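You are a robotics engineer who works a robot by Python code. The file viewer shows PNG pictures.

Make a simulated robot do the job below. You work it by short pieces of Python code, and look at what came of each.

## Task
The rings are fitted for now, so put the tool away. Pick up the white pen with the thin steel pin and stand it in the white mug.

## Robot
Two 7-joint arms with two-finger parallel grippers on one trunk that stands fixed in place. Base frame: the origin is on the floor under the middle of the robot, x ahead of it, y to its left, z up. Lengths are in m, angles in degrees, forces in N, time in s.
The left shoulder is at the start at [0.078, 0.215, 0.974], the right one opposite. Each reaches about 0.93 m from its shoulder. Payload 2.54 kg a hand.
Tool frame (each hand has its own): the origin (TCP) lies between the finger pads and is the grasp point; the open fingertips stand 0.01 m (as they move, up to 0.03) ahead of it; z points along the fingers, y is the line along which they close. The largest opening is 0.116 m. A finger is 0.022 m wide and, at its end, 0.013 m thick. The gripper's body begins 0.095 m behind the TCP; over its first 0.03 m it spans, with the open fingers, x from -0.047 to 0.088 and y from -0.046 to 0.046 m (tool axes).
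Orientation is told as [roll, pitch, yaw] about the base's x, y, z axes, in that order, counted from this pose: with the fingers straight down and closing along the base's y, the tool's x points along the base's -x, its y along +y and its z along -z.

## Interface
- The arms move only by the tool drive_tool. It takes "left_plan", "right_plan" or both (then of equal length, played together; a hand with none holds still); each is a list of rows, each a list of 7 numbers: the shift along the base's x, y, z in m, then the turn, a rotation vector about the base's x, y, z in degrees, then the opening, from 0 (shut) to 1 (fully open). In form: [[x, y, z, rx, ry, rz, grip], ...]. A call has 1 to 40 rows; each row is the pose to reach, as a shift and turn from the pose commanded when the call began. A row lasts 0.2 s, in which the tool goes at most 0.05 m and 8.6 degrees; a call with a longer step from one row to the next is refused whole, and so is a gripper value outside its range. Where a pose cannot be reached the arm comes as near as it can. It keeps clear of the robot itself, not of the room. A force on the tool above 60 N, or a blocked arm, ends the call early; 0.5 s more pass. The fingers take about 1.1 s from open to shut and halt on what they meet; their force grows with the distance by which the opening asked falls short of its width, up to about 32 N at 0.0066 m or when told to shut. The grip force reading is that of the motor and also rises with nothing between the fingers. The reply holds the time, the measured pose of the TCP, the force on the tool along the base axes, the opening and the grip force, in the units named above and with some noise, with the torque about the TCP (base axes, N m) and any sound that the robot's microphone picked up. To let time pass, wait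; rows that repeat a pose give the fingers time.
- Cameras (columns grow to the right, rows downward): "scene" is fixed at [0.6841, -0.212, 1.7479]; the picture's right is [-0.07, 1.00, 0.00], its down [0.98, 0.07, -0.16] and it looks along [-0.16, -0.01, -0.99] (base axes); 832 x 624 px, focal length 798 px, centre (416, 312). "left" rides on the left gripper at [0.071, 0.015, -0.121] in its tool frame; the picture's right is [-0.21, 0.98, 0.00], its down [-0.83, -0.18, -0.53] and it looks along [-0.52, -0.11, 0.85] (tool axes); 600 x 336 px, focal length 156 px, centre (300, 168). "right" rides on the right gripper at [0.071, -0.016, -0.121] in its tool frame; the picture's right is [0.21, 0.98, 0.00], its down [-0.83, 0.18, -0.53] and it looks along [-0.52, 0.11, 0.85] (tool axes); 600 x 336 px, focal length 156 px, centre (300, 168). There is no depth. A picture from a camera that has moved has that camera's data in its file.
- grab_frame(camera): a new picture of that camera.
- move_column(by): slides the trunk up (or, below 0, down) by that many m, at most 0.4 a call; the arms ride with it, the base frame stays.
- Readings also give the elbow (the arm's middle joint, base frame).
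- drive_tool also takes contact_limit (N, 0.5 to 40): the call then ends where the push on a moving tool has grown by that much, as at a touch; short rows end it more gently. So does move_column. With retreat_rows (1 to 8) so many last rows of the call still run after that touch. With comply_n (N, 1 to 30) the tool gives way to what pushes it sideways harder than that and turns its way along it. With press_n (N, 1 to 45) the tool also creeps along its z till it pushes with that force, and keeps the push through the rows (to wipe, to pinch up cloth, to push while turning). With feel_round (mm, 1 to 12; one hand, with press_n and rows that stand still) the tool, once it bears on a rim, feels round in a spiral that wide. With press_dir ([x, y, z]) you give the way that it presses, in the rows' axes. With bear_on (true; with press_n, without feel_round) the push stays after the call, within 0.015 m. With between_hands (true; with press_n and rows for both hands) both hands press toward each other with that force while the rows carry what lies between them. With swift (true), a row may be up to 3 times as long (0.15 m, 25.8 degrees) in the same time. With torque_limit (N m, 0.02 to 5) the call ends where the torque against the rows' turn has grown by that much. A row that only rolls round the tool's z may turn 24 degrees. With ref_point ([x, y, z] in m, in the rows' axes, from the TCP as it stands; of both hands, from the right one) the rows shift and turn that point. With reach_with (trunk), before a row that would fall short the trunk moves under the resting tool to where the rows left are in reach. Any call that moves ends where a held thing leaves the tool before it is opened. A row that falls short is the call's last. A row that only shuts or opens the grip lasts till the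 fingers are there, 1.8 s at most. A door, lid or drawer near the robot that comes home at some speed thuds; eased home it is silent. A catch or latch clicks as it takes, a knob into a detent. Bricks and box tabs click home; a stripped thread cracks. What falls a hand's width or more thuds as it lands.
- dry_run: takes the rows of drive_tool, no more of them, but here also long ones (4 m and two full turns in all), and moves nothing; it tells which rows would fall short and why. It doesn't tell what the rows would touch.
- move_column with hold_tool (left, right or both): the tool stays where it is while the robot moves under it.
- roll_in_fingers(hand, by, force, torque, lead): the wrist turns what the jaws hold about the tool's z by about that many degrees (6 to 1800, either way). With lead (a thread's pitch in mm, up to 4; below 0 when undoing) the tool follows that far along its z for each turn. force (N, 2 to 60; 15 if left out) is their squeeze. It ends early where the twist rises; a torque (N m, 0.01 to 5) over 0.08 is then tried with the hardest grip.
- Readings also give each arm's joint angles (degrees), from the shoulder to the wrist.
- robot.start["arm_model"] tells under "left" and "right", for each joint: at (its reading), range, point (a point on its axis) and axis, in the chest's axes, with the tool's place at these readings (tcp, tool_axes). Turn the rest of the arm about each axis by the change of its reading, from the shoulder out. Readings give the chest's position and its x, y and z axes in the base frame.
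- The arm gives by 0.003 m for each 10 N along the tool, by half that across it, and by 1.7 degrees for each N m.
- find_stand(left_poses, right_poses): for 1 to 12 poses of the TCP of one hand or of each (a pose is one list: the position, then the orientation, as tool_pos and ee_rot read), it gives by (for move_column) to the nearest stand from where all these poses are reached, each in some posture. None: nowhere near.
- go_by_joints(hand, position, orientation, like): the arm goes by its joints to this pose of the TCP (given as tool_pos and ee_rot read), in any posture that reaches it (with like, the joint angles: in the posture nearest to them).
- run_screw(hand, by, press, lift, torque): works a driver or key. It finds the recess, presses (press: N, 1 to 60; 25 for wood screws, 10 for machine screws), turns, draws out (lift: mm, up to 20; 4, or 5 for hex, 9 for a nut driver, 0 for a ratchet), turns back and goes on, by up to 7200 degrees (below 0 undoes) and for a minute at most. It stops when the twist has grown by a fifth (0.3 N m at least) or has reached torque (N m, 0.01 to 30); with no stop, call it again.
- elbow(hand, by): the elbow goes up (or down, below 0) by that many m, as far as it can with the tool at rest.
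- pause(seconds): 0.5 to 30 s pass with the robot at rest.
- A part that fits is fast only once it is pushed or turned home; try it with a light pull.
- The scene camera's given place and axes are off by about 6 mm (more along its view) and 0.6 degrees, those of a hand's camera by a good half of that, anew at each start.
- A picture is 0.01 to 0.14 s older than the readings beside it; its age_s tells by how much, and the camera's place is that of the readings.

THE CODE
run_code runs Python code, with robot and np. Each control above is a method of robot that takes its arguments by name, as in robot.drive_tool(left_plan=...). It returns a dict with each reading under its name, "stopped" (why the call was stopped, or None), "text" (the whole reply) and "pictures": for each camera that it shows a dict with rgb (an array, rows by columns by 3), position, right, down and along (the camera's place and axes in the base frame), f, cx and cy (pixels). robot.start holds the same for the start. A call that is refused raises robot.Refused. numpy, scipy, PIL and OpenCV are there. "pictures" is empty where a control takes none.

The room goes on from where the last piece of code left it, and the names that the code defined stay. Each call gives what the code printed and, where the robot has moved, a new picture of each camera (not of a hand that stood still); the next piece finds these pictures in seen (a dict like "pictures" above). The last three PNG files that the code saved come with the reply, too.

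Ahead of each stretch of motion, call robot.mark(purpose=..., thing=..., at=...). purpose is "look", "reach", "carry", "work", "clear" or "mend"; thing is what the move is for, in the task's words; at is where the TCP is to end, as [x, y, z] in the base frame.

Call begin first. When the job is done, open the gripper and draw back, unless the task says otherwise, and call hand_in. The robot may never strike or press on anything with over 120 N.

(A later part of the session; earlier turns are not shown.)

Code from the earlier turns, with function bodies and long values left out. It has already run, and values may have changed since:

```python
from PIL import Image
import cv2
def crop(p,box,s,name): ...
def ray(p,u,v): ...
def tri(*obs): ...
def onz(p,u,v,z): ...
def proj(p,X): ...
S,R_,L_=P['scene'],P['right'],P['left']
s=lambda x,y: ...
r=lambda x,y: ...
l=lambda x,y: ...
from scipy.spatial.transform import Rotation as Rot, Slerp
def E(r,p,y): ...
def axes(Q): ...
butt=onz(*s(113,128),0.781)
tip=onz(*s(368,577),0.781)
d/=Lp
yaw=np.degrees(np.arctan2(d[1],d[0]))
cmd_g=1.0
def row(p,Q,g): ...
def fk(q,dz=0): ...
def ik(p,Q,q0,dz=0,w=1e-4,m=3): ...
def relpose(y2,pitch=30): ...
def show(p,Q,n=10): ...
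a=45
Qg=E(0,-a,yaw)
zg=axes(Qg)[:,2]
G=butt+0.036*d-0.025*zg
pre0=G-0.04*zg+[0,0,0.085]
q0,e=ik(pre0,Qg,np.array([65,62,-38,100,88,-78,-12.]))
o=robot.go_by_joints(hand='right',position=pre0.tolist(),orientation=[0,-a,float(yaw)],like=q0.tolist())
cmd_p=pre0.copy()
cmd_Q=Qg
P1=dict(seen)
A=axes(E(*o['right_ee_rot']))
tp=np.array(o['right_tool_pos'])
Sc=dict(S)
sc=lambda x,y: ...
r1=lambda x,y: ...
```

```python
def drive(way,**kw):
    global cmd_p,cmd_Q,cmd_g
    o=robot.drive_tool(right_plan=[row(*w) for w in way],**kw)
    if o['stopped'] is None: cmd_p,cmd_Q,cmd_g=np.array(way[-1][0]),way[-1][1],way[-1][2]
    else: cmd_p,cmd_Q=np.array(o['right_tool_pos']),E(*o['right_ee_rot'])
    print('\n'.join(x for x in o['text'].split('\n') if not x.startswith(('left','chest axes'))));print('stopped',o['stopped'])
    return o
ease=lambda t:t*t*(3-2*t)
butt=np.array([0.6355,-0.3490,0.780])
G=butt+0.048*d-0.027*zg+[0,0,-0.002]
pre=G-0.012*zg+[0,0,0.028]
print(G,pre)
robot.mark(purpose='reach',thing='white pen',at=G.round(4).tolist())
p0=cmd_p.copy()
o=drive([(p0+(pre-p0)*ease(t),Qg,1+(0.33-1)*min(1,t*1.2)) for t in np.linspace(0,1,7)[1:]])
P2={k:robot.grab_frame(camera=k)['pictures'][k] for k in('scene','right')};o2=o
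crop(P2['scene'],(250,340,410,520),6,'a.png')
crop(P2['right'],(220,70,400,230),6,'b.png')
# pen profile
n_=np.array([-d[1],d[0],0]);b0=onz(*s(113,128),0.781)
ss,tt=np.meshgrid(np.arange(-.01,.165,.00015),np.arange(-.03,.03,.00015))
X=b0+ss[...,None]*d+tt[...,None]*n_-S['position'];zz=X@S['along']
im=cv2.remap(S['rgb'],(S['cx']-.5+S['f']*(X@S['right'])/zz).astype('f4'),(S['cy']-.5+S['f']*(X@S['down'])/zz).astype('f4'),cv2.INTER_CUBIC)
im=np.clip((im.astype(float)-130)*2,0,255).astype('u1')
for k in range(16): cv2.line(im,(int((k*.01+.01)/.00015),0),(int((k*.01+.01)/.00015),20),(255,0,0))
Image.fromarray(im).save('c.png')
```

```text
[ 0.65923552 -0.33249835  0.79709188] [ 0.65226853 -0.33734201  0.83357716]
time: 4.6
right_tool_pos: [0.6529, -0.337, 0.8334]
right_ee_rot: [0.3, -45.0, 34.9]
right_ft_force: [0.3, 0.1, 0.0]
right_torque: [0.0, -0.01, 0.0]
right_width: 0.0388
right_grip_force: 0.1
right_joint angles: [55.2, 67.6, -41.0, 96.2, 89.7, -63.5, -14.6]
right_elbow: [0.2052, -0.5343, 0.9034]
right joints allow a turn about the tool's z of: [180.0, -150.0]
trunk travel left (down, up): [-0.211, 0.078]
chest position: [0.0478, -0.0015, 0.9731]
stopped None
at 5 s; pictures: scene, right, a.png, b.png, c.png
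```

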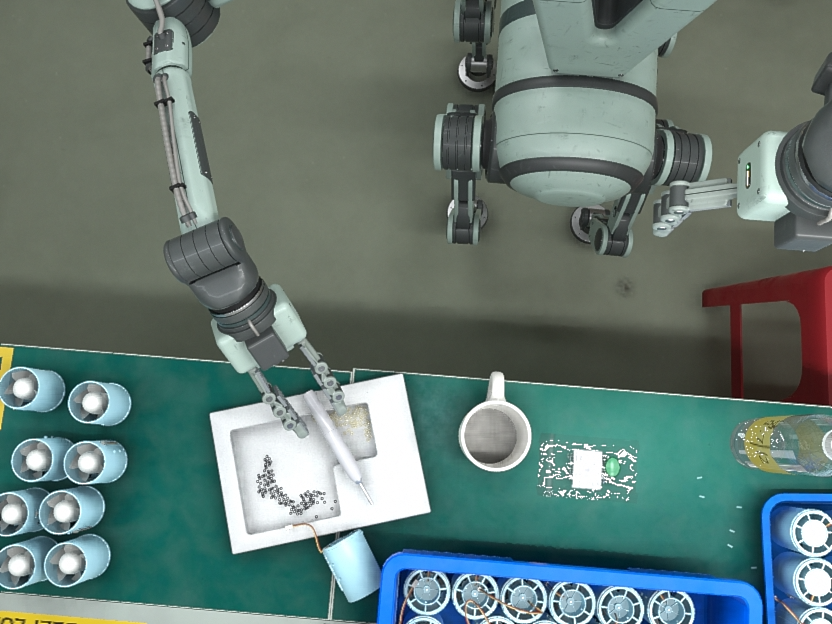

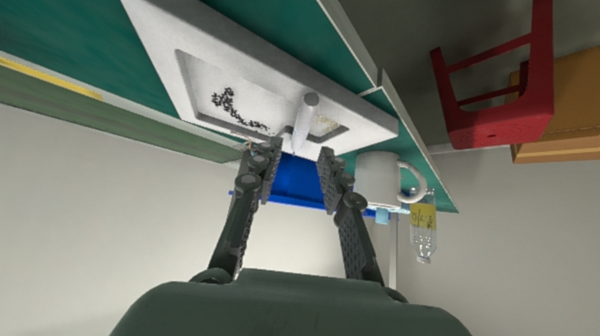

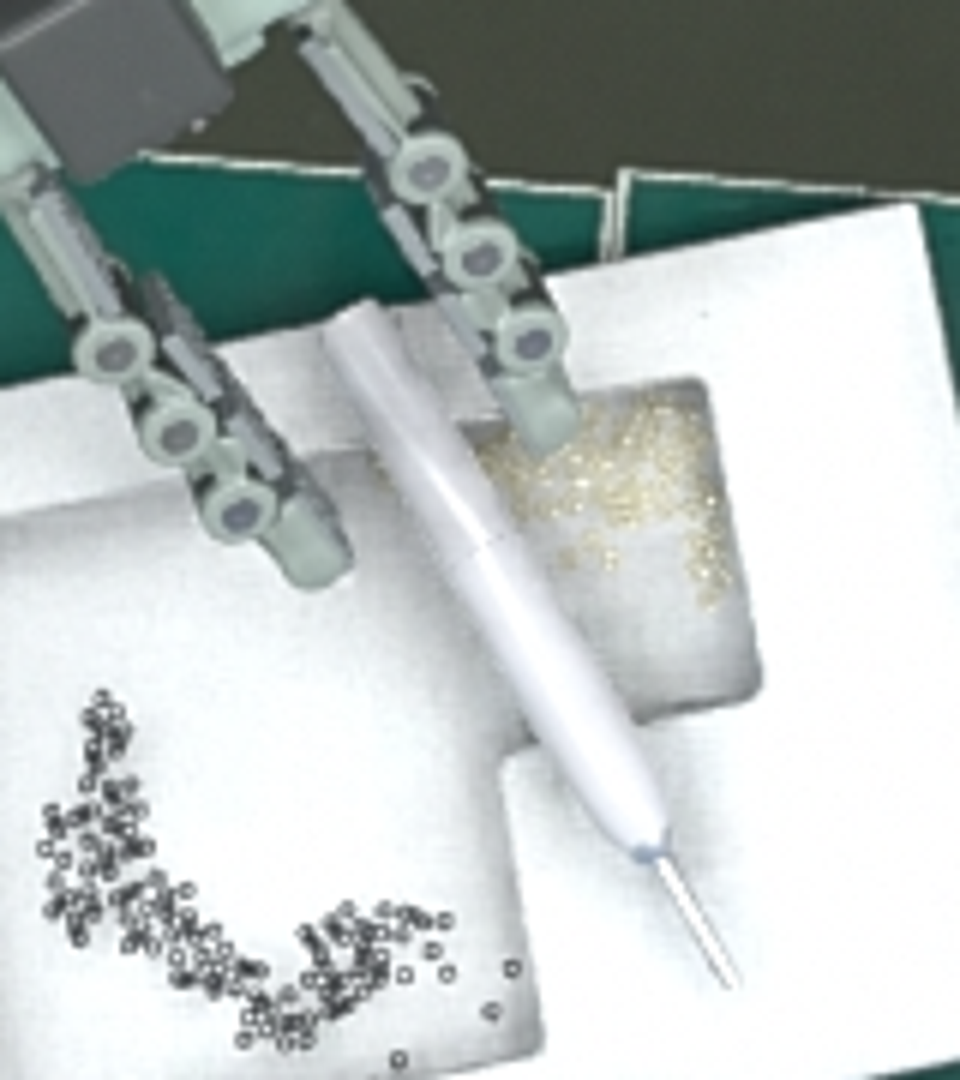

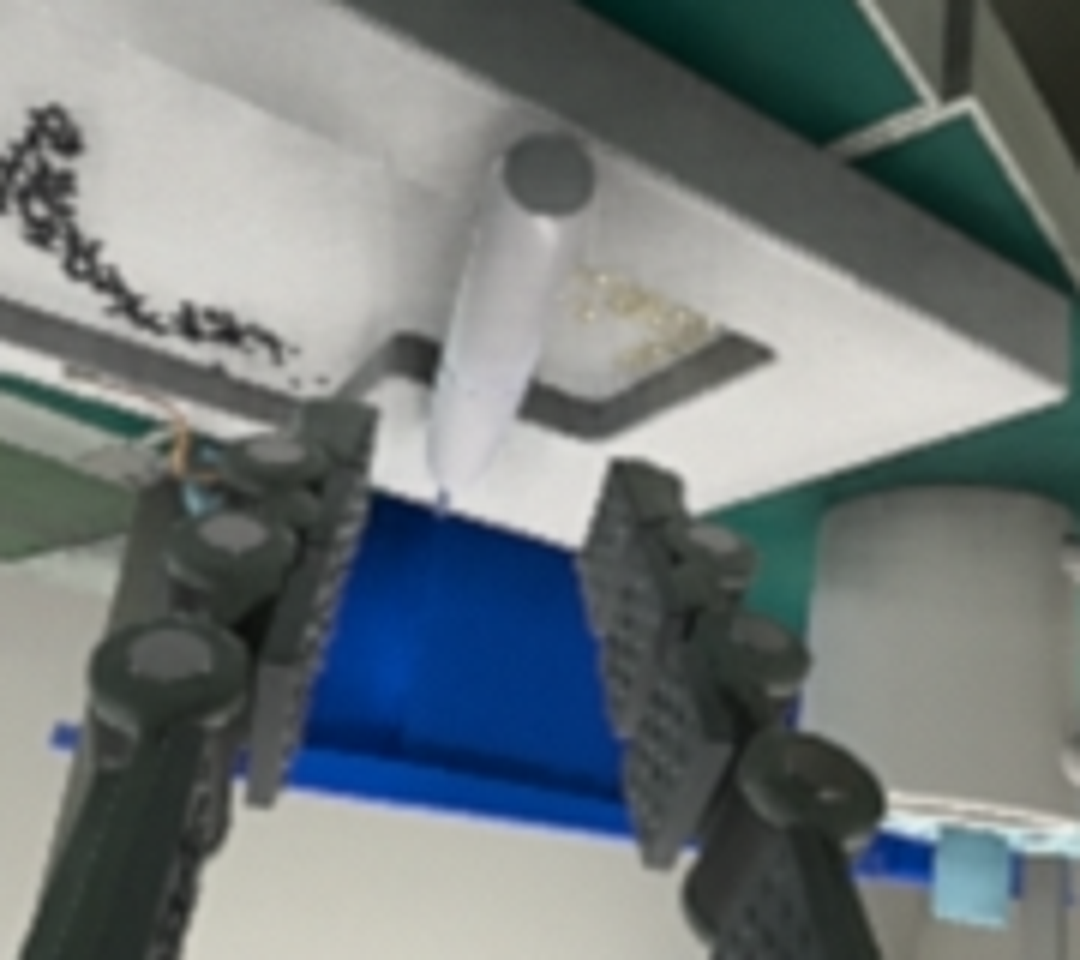

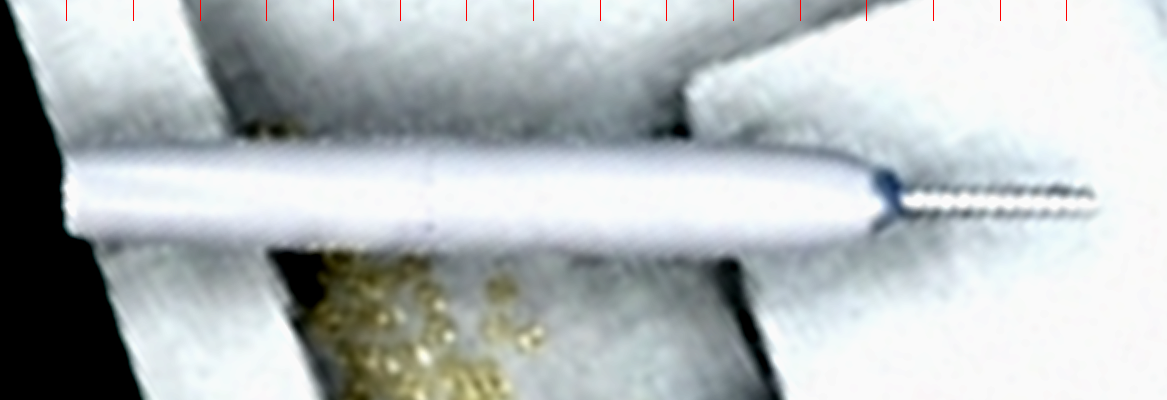

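```python
r2=lambda x,y:(P2['right'],220+x/6,70+y/6)
s2=lambda x,y:(Sc,250+x/6,340+y/6)
A=axes(E(*o['right_ee_rot']));tp=np.array(o['right_tool_pos'])
tl=lambda X:(A.T@(X-tp)).round(4)
pn=lambda X:np.array([(X-butt)@d,(X-butt)@n_,X[2]]).round(4)
for uv in[(376,407),(613,458)]:
    oo,dd=ray(*r2(*uv));oo=A.T@(oo-tp);dd=A.T@dd;x=oo+dd*(0.011-oo[0])/dd[0];print('low corner',x.round(4),pn(tp+A@x))
oo,dd=ray(*r2(580,560));oo=A.T@(oo-tp);dd=A.T@dd;print('up corner',oo+dd*(-0.011-oo[0])/dd[0])
for uv in[(356,566),(534,456)]:
    oo,dd=ray(*s2(*uv));oo=A.T@(oo-tp);dd=A.T@dd;print('scene up corner',oo+dd*(-0.011-oo[0])/dd[0])
for n,a_,b_,c_ in [('butt',(113,128),(376,172),(549,174)),('tip',(368,578),(262,652),(440,516)),('TR',(492,56),(860,448),(1068,396)),('rec1',(350,172),(588,412),(778,353)),('rec2',(387,382),(415,557),(598,440)),('seam',(293,36),(748,130),(970,100))]:
    print(n,pn(tri(r1(*b_),r2(*c_))[0]),pn(tri(sc(*a_),r2(*c_))[0]),tri(sc(*a_),r2(*c_))[1])
print(pn(onz(*sc(113,128),.78)),pn(onz(*sc(368,578),.781)))
```

```text
low corner [ 0.011  -0.0192  0.0256] [ 0.0316 -0.0191  0.8074]
low corner [0.011  0.0215 0.0247] [0.0307 0.0216 0.8083]
up corner [-0.011       0.02211976  0.0273796 ]
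scene up corner [-0.011      -0.02007511  0.02599065]
scene up corner [-0.011      0.0195703  0.0252195]
butt [-3.900e-03 -5.000e-04  7.838e-01] [-5.000e-04 -9.000e-04  7.814e-01] [0.0002, 0.0002]
tip [0.1426 0.0024 0.7891] [0.153  0.0009 0.7861] [0.0016, 0.0016]
TR [0.0354 0.112  0.7742] [0.0372 0.1102 0.7742] [0.0019, 0.0019]
rec1 [0.044  0.056  0.7738] [0.0462 0.0549 0.7731] [0.0013, 0.0013]
rec2 [0.1081 0.0369 0.7715] [0.1062 0.034  0.7727] [0.0023, 0.0023]
seam [-0.0016  0.0632  0.7511] [-0.0015  0.0604  0.7525] [0.0019, 0.0019]
[-7.0e-04 -1.1e-03  7.8e-01] [ 0.1533 -0.0011  0.781 ]
at 5 s; pictures: none, as the robot has not moved
```

```python
G=cmd_p+0.004*d-0.001*n_+[0,0,-0.0333]
robot.mark(purpose='reach',thing='white pen',at=G.round(4).tolist())
p0=cmd_p.copy()
o=drive([(p0+(G-p0)*t,Qg,0.33) for t in (.25,.55,.85,1)],contact_limit=4)
if o['stopped'] is None:
    o=drive([(G,Qg,0.0)])
P3={k:robot.grab_frame(camera=k)['pictures'][k] for k in('scene','right')};o3=o
crop(P3['scene'],(250,340,410,520),6,'a.png')
crop(P3['right'],(220,70,400,230),6,'b.png')
```

```text
time: 6.2
right_tool_pos: [0.656, -0.3371, 0.8005]
right_ee_rot: [0.4, -45.0, 34.8]
right_ft_force: [0.5, 1.1, 1.5]
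right_torque: [0.08, -0.07, -0.02]
right_width: 0.0388
right_grip_force: 0.1
right_joint angles: [51.6, 67.2, -41.7, 95.7, 88.7, -59.6, -15.9]
right_elbow: [0.2033, -0.5333, 0.893]
right joints allow a turn about the tool's z of: [180.0, -150.0]
trunk travel left (down, up): [-0.211, 0.078]
chest position: [0.0478, -0.0014, 0.9731]
stopped None
time: 7.2
right_tool_pos: [0.6563, -0.3368, 0.8005]
right_ee_rot: [0.4, -45.0, 34.8]
right_ft_force: [0.4, 0.1, -0.5]
right_mean force: [0.13, 0.04, 0.23]
right_torque: [0.01, -0.01, -0.03]
right_width: 0.0159
right_grip_force: 32.8
right_joint angles: [51.5, 67.2, -41.7, 95.7, 88.7, -59.5, -15.9]
right_elbow: [0.2034, -0.5325, 0.8958]
right joints allow a turn about the tool's z of: [180.0, -150.0]
trunk travel left (down, up): [-0.211, 0.078]
chest position: [0.0478, -0.0015, 0.9731]
stopped None
at 7 s; pictures: scene, right, a.png, b.png
```

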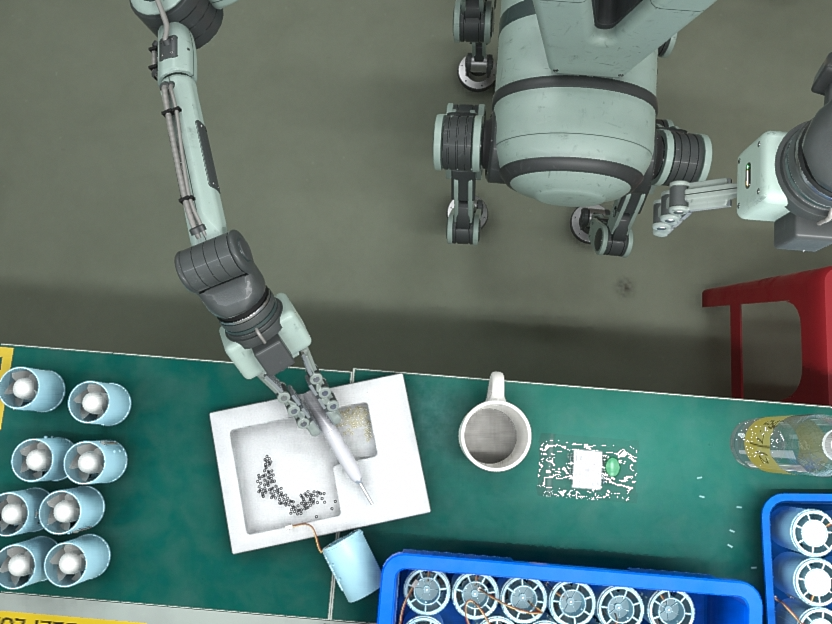

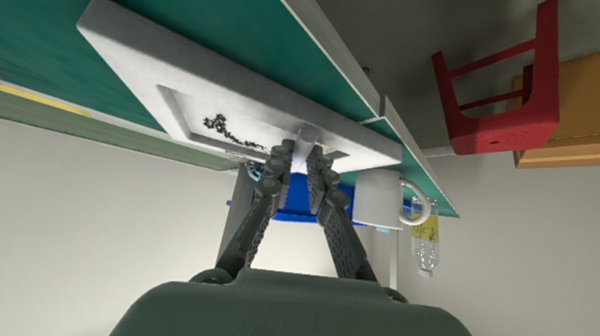

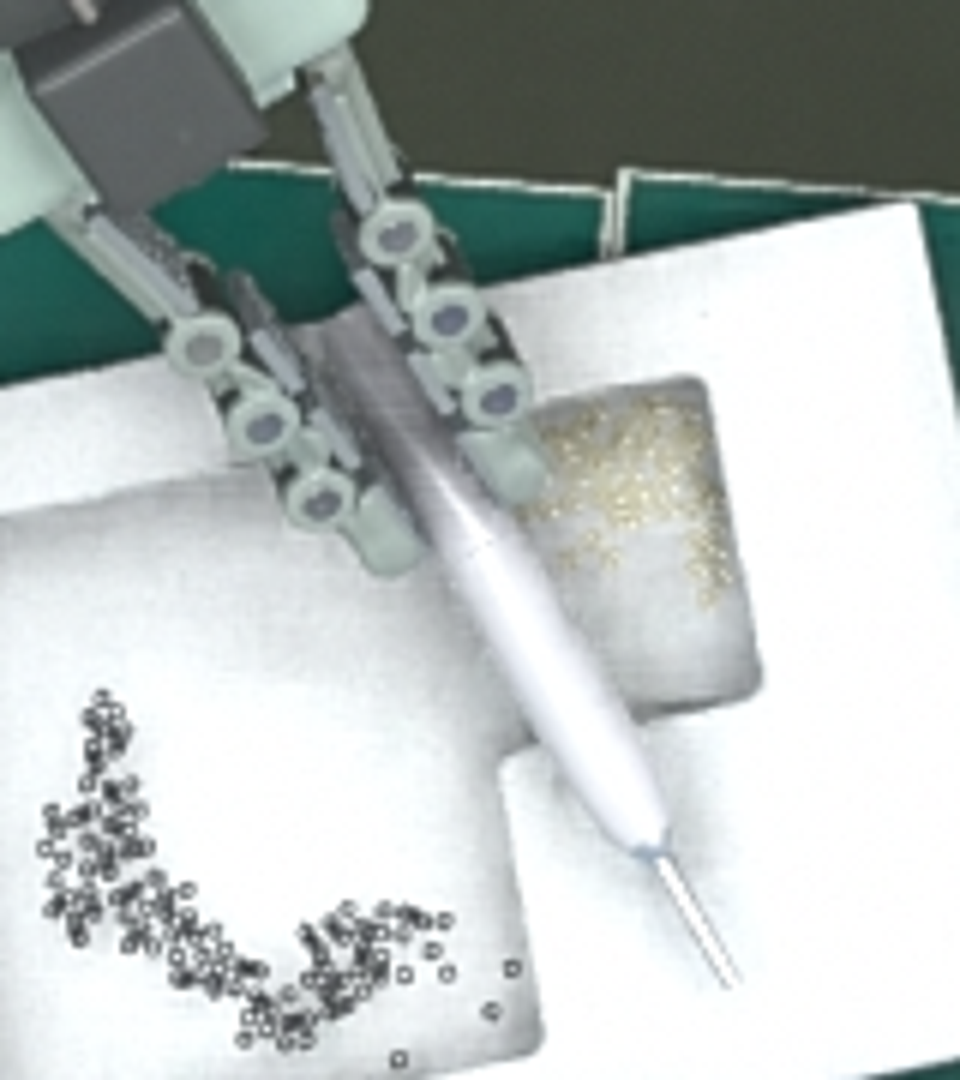

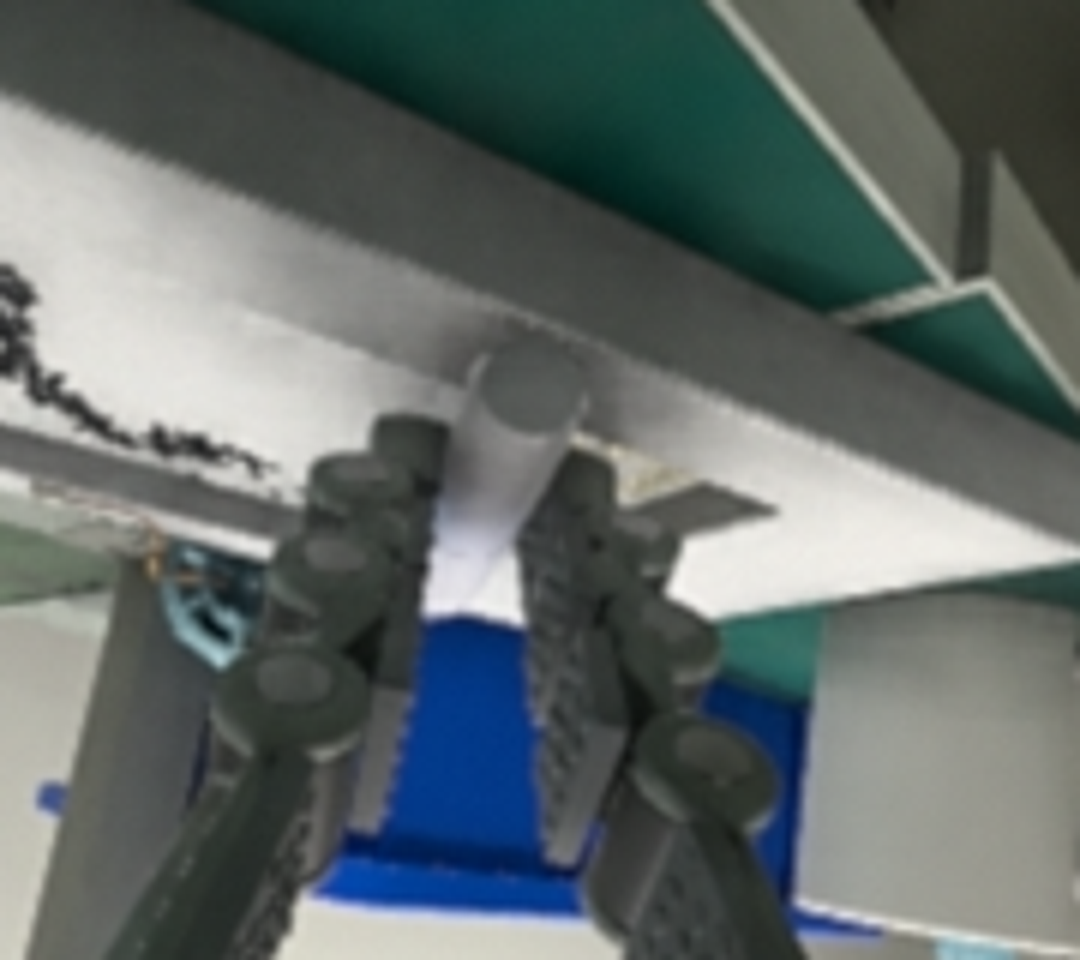

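```python
A=axes(E(*o['right_ee_rot']));tp=np.array(o['right_tool_pos'])
tip_t=A.T@(onz(*sc(368,578),.7815)-tp);butt_t=A.T@(onz(*sc(113,128),.7807)-tp);print(tip_t,butt_t)
mug=onz(*sc(864,304),0.846);print(mug)
y2=-90;pit=25
Qr=E(0,pit,y2);dd=np.array([np.cos(np.radians(y2)),np.sin(np.radians(y2)),0])
Tover=mug-0.004*dd+[0,0,0.025]-axes(Qr)@tip_t;print(Tover)
cl=lambda t:min(1,max(0,t))
def trap(t,r=.25):
    t=cl(t);v=1/(1-r)
    return v*t*t/(2*r) if t<r else (1-v*(1-t)**2/(2*r) if t>1-r else v*(t-r/2))
way=[];N=26
for t in np.linspace(0,1,N+1)[1:]:
    h=trap((t-.1)/.9);p=G+(Tover-G)*h
    p[2]=G[2]+(Tover[2]-G[2])*(1-(1-t)**2.0)
    way.append((p,E(0,-a+(pit+a)*trap((t-.2)/.8),yaw+(y2-yaw)*trap((t-.06)/.88,.15)),0.0))
q=np.array(o['right_joint angles']);pp,pQ=G,Qg
for p,Q_,g in way:
    q,e=ik(p,Q_,q);print(p.round(3),'tip',(p+axes(Q_)@tip_t).round(3),round(np.degrees((Q_*pQ.inv()).magnitude()),1),q.round(),round(e,4));pQ=Q_
Tin=mug+0.006*dd+[0,0,-0.09]-axes(Qr)@tip_t
print(robot.dry_run(right_plan=[row(*w) for w in way+[(Tin,Qr,0)]])['text'])
```

```text
[-7.79803785e-02  6.43981162e-05  1.04853441e-01] [ 0.03140318  0.00079393 -0.00339629]
[ 0.6722853  -0.12705957  0.846     ]
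[ 0.6722209  -0.09669833  0.99898542]
[ 0.656 -0.336  0.815] tip [ 0.762 -0.262  0.796] 0.0 [ 53.  67. -41.  96.  88. -61. -15.] 0.0
[ 0.656 -0.336  0.83 ] tip [ 0.762 -0.262  0.811] 0.2 [ 55.  67. -41.  96.  88. -63. -14.] 0.0
[ 0.656 -0.336  0.843] tip [ 0.765 -0.265  0.824] 1.8 [ 57.  67. -41.  97.  87. -65. -11.] 0.0
[ 0.656 -0.334  0.857] tip [ 0.769 -0.27   0.838] 3.6 [ 58.  67. -41.  99.  84. -66.  -4.] 0.0
[ 0.657 -0.329  0.869] tip [ 0.775 -0.277  0.85 ] 5.5 [ 60.  66. -42. 101.  78. -67.   5.] 0.0
[ 0.657 -0.322  0.881] tip [ 0.78  -0.284  0.862] 6.4 [ 62.  65. -42. 104.  72. -71.  15.] 0.0
[ 0.658 -0.313  0.893] tip [ 0.784 -0.289  0.871] 6.5 [ 66.  62. -44. 106.  66. -77.  25.] 0.0
[ 0.658 -0.302  0.904] tip [ 0.786 -0.292  0.877] 6.7 [ 70.  57. -45. 106.  62. -84.  33.] 0.0
[ 0.659 -0.289  0.914] tip [ 0.786 -0.293  0.881] 7.0 [ 74.  52. -48. 104.  59. -93.  40.] 0.0
[ 0.66  -0.275  0.924] tip [ 0.783 -0.293  0.883] 7.4 [  78.   47.  -50.  100.   57. -100.   47.] 0.0
[ 0.661 -0.261  0.933] tip [ 0.778 -0.292  0.882] 7.8 [  82.   42.  -51.   95.   57. -107.   52.] 0.0
[ 0.662 -0.248  0.941] tip [ 0.77  -0.29   0.882] 7.8 [  86.   37.  -54.   89.   59. -112.   58.] 0.0
[ 0.663 -0.234  0.949] tip [ 0.762 -0.285  0.881] 7.8 [  94.   35.  -63.   83.   67. -112.   66.] 0.0
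[ 0.664 -0.22   0.957] tip [ 0.751 -0.279  0.88 ] 7.8 [  99.   32.  -70.   76.   74. -112.   72.] 0.0
[ 0.665 -0.207  0.963] tip [ 0.74  -0.271  0.878] 7.8 [ 103.   29.  -75.   69.   80. -112.   77.] 0.0
[ 0.666 -0.193  0.97 ] tip [ 0.729 -0.26   0.877] 7.8 [ 106.   26.  -79.   62.   86. -112.   82.] 0.0
[ 0.667 -0.179  0.975] tip [ 0.717 -0.247  0.876] 7.8 [ 108.   23.  -82.   56.   92. -112.   87.] 0.0
[ 0.668 -0.166  0.98 ] tip [ 0.706 -0.232  0.874] 7.8 [ 109.   21.  -83.   51.   96. -112.   92.] 0.0
[ 0.668 -0.152  0.985] tip [ 0.696 -0.214  0.873] 7.8 [ 109.   19.  -82.   47.   99. -112.   98.] 0.0
[ 0.669 -0.139  0.988] tip [ 0.687 -0.195  0.872] 7.8 [ 109.   18.  -80.   45.  102. -111.  105.] 0.0
[ 0.67  -0.126  0.992] tip [ 0.68  -0.175  0.871] 7.8 [ 108.   19.  -78.   45.  105. -109.  112.] 0.0
[ 0.671 -0.115  0.994] tip [ 0.675 -0.157  0.87 ] 6.7 [ 107.   20.  -77.   47.  106. -107.  119.] 0.0
[ 0.672 -0.107  0.996] tip [ 0.673 -0.142  0.87 ] 4.7 [ 106.   21.  -76.   49.  108. -104.  124.] 0.0
[ 0.672 -0.101  0.998] tip [ 0.672 -0.132  0.871] 2.8 [ 106.   22.  -75.   50.  109. -103.  126.] 0.0
[ 0.672 -0.098  0.999] tip [ 0.672 -0.125  0.871] 1.3 [ 105.   22.  -74.   50.  109. -102.  127.] 0.0
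[ 0.672 -0.097  0.999] tip [ 0.672 -0.123  0.871] 0.4 [ 105.   22.  -74.   50.  109. -102.  127.] 0.0
every row is in reach
at 7 s; pictures: scene
```

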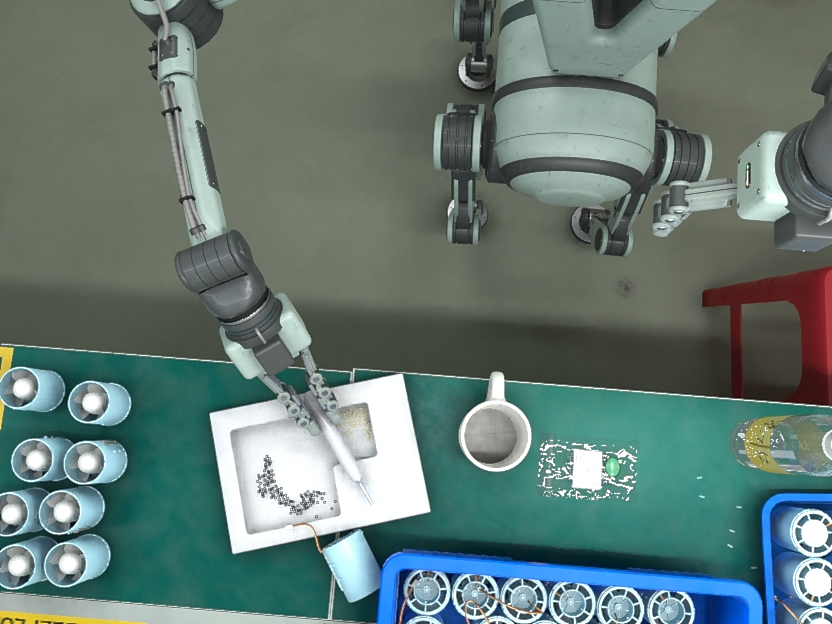

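```python
robot.mark(purpose='carry',thing='white pen',at=Tin.round(4).tolist())
o=drive(way)
P4={k:robot.grab_frame(camera=k)['pictures'][k] for k in('scene','right')};o4=o
crop(P4['scene'],(420,360,600,520),6,'a.png')
A=axes(E(*o['right_ee_rot']));tp=np.array(o['right_tool_pos'])
def overlay(p,box,k,name):
    im=np.array(Image.fromarray(p['rgb']).crop(box).resize(((box[2]-box[0])*k,(box[3]-box[1])*k),Image.BICUBIC))
    f=lambda X:tuple(int(v) for v in (proj(p,X)-box[:2])*k)
    for t in np.linspace(0,6.283,25): cv2.circle(im,f(mug+0.038*np.array([np.cos(t),np.sin(t),0])),2,(255,0,0),-1)
    for X in(tip_t,butt_t): cv2.circle(im,f(tp+A@X),3,(0,255,0),-1)
    Image.fromarray(im).save(name)
overlay(P4['right'],(220,90,400,250),6,'b.png')
```

```text
time: 12.7
right_tool_pos: [0.6725, -0.0971, 0.9972]
right_ee_rot: [0.2, 25.0, -90.1]
right_ft_force: [0.0, 0.1, -0.2]
right_torque: [-0.02, 0.01, -0.01]
right_width: 0.0159
right_grip_force: 32.0
right_joint angles: [103.5, 22.0, -70.1, 50.9, 106.1, -103.1, 127.5]
right_elbow: [0.401, -0.3296, 1.056]
right joints allow a turn about the tool's z of: [40.0, -300.0]
trunk travel left (down, up): [-0.211, 0.078]
chest position: [0.0486, 0.0001, 0.9745]
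stopped None
at 13 s; pictures: scene, right, a.png, b.png
```

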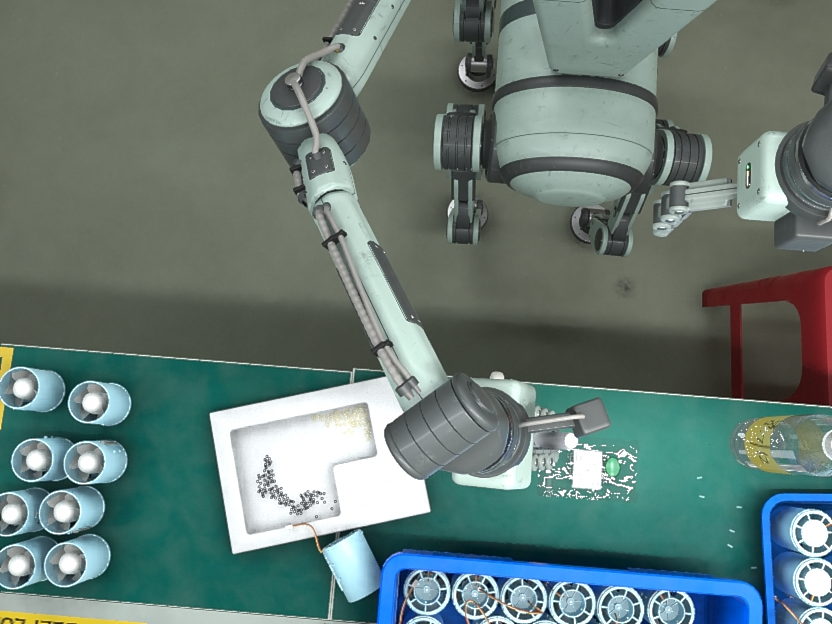

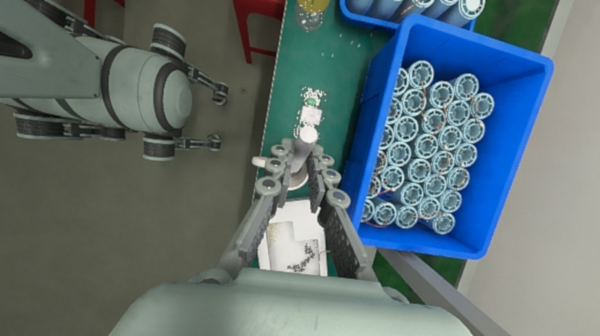

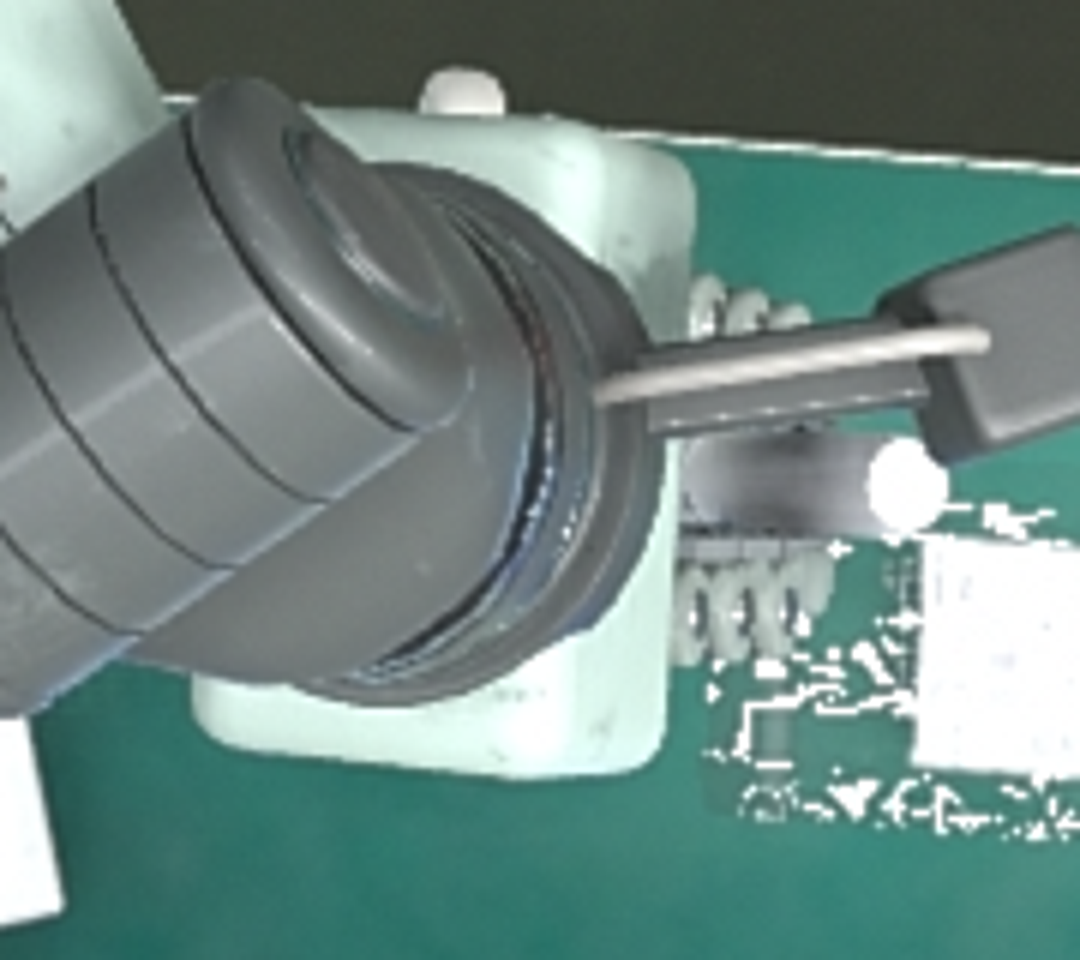

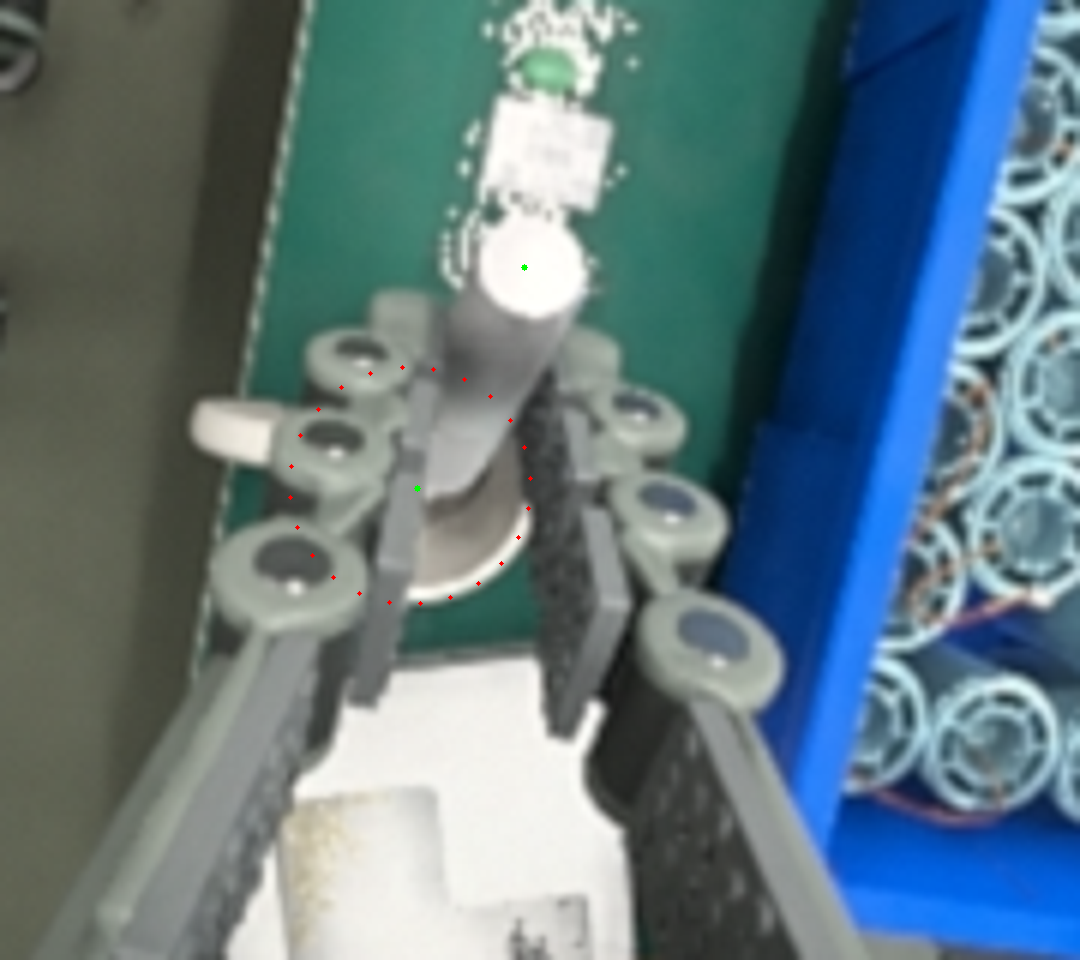

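```python
mug=np.array([0.671,-0.1255,0.846])
Tat=lambda z:np.array([mug[0],mug[1],z])+0.009*dd-axes(Qr)@tip_t
robot.mark(purpose='carry',thing='white pen',at=Tat(0.756).round(4).tolist())
p0=cmd_p.copy()
o=drive([(p0+(Tat(0.768)-p0)*ease(t),Qr,0.) for t in np.linspace(0,1,9)[1:]])
if o['stopped'] is None and o['right_ft_force'][2]<3:
    o=drive([(Tat(z),Qr,0.) for z in np.arange(0.7668,0.749,-0.0012)],contact_limit=1.5)
A=axes(E(*o['right_ee_rot']));tp=np.array(o['right_tool_pos']);print('tip',tp+A@tip_t)
P5={k:robot.grab_frame(camera=k)['pictures'][k] for k in('scene','right','left')}
overlay(P5['right'],(220,90,400,250),6,'b.png')
overlay(P5['left'],(200,130,340,270),7,'a.png')
```

```text
time: 14.7
right_tool_pos: [0.6715, -0.107, 0.896]
right_ee_rot: [0.2, 25.0, -90.0]
right_ft_force: [-0.6, 0.3, -0.3]
right_torque: [-0.02, 0.02, -0.03]
right_width: 0.0159
right_grip_force: 32.3
right_joint angles: [93.6, 29.3, -72.1, 63.6, 104.5, -94.0, 128.0]
right_elbow: [0.3926, -0.3686, 1.0005]
right joints allow a turn about the tool's z of: [40.0, -300.0]
trunk travel left (down, up): [-0.211, 0.078]
chest position: [0.0486, 0.0001, 0.9742]
stopped None
time: 16.7
right_tool_pos: [0.6725, -0.1069, 0.8886]
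right_ee_rot: [0.2, 25.0, -90.0]
right_ft_force: [-0.6, 1.1, 0.1]
right_torque: [-0.02, -0.01, -0.02]
right_width: 0.0159
right_grip_force: 32.4
right_joint angles: [92.9, 29.5, -72.2, 64.1, 104.2, -93.4, 128.0]
right_elbow: [0.3905, -0.3716, 0.9967]
right joints allow a turn about the tool's z of: [40.0, -300.0]
trunk travel left (down, up): [-0.211, 0.079]
chest position: [0.0486, 0.0001, 0.9742]
stopped in row 8 (right hand): the force on the tool changed by as much as was asked; the commanded pose now lies on the row's line, as far along as the tool got
stopped stopped in row 8 (right hand): the force on the tool changed by as much as was asked; the commanded pose now lies on the row's line, as far along as the tool got
tip [ 0.6729304  -0.13326161  0.76061536]
at 17 s; pictures: scene, right, b.png, a.png
```

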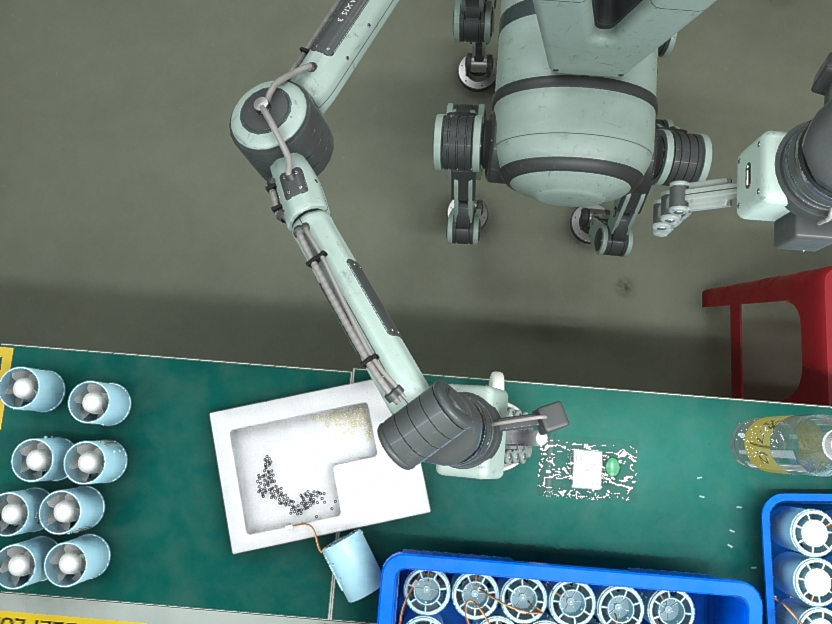

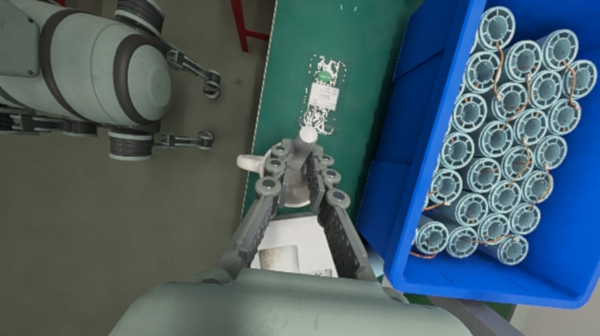

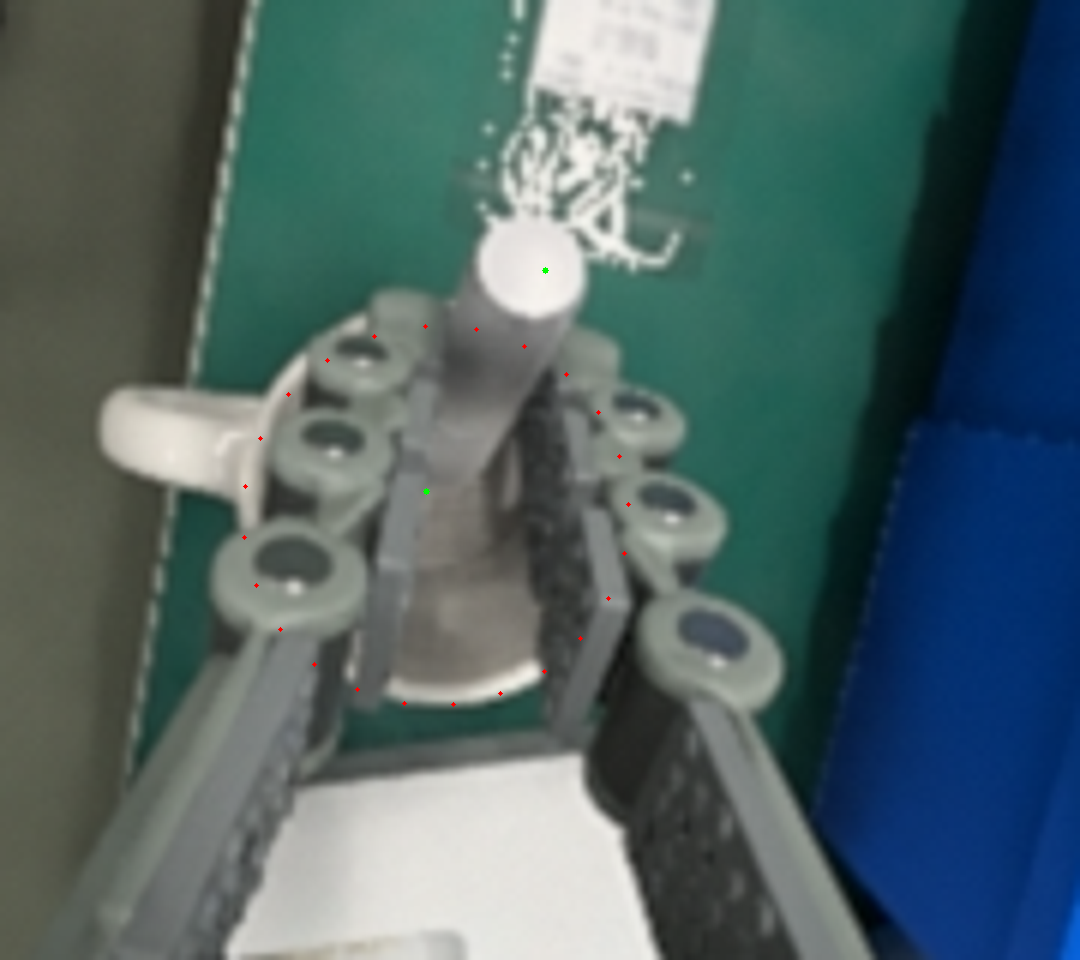

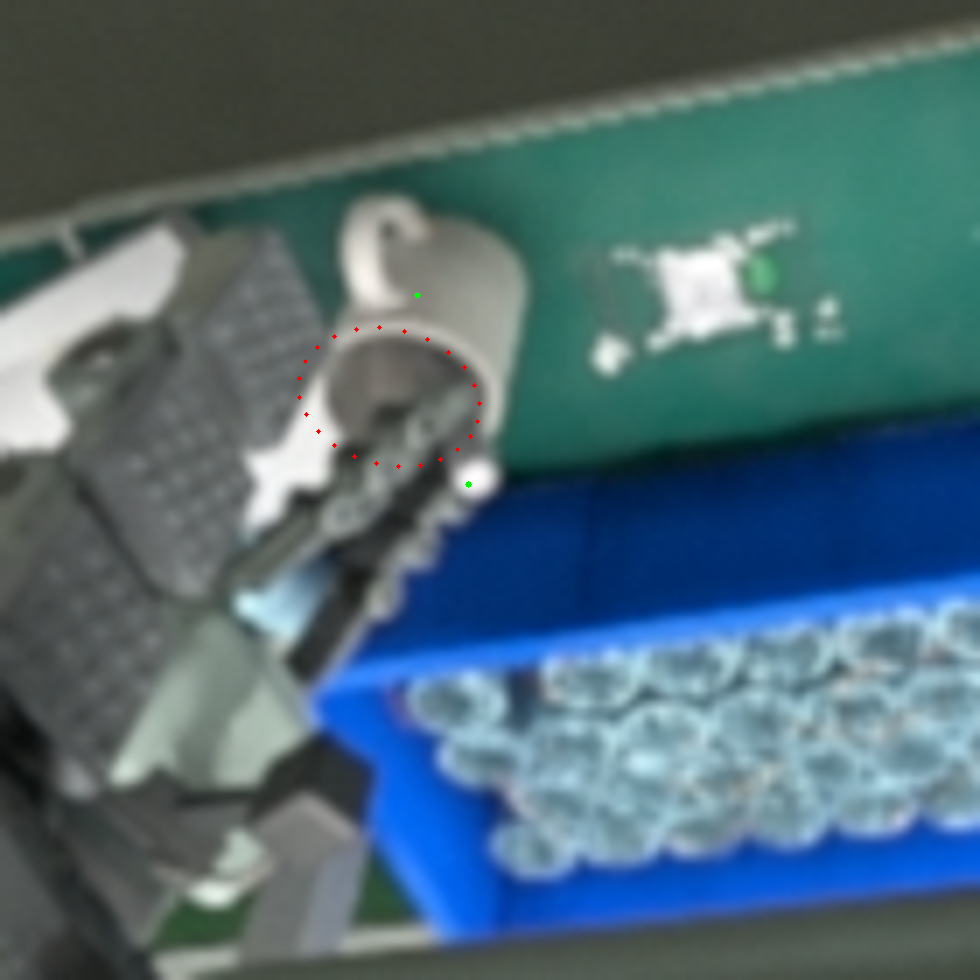

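```python
p0=cmd_p.copy();Q0=cmd_Q;zr=axes(Q0)[:,2]
end=np.array([0.59,-0.24,1.0]);c1=p0-0.12*zr
sl=Slerp([0,1],Rot.concatenate([Q0,E(0,12,-90)]))
way=[]
for t in np.linspace(0,1,11)[1:]:
    u=trap(t,.3)
    way.append(((1-u)**2*p0+2*u*(1-u)*c1+u*u*end,sl(u*u),0.38+0.62*cl((t-.2)/.7)))
dr=robot.dry_run(right_plan=[row(*w) for w in way])['text'];print(dr)
if 'every row is in reach' in dr:
    robot.mark(purpose='clear',thing='white pen',at=end.tolist())
    o=drive([(p0,Q0,0.38)]+way)
    P6={k:robot.grab_frame(camera=k)['pictures'][k] for k in('scene','right','left')}
    crop(P6['scene'],(420,360,600,520),6,'a.png')
    crop(P6['right'],(270,40,430,180),6,'b.png')
    crop(P6['left'],(200,130,340,270),6,'c.png')
```

```text
every row is in reach
time: 20.0
right_tool_pos: [0.5894, -0.2428, 1.0002]
right_ee_rot: [-0.2, 12.2, -90.1]
right_ft_force: [-0.4, 0.2, 0.2]
right_torque: [0.0, 0.0, -0.02]
right_width: 0.1158
right_grip_force: 0.0
right_joint angles: [113.3, 43.6, -84.5, 73.4, 111.9, -108.4, 127.2]
right_elbow: [0.3226, -0.4441, 1.0819]
right joints allow a turn about the tool's z of: [50.0, -300.0]
trunk travel left (down, up): [-0.211, 0.079]
chest position: [0.0486, 0.0001, 0.9744]
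stopped None
at 20 s; pictures: scene, right, a.png, b.png, c.png
```

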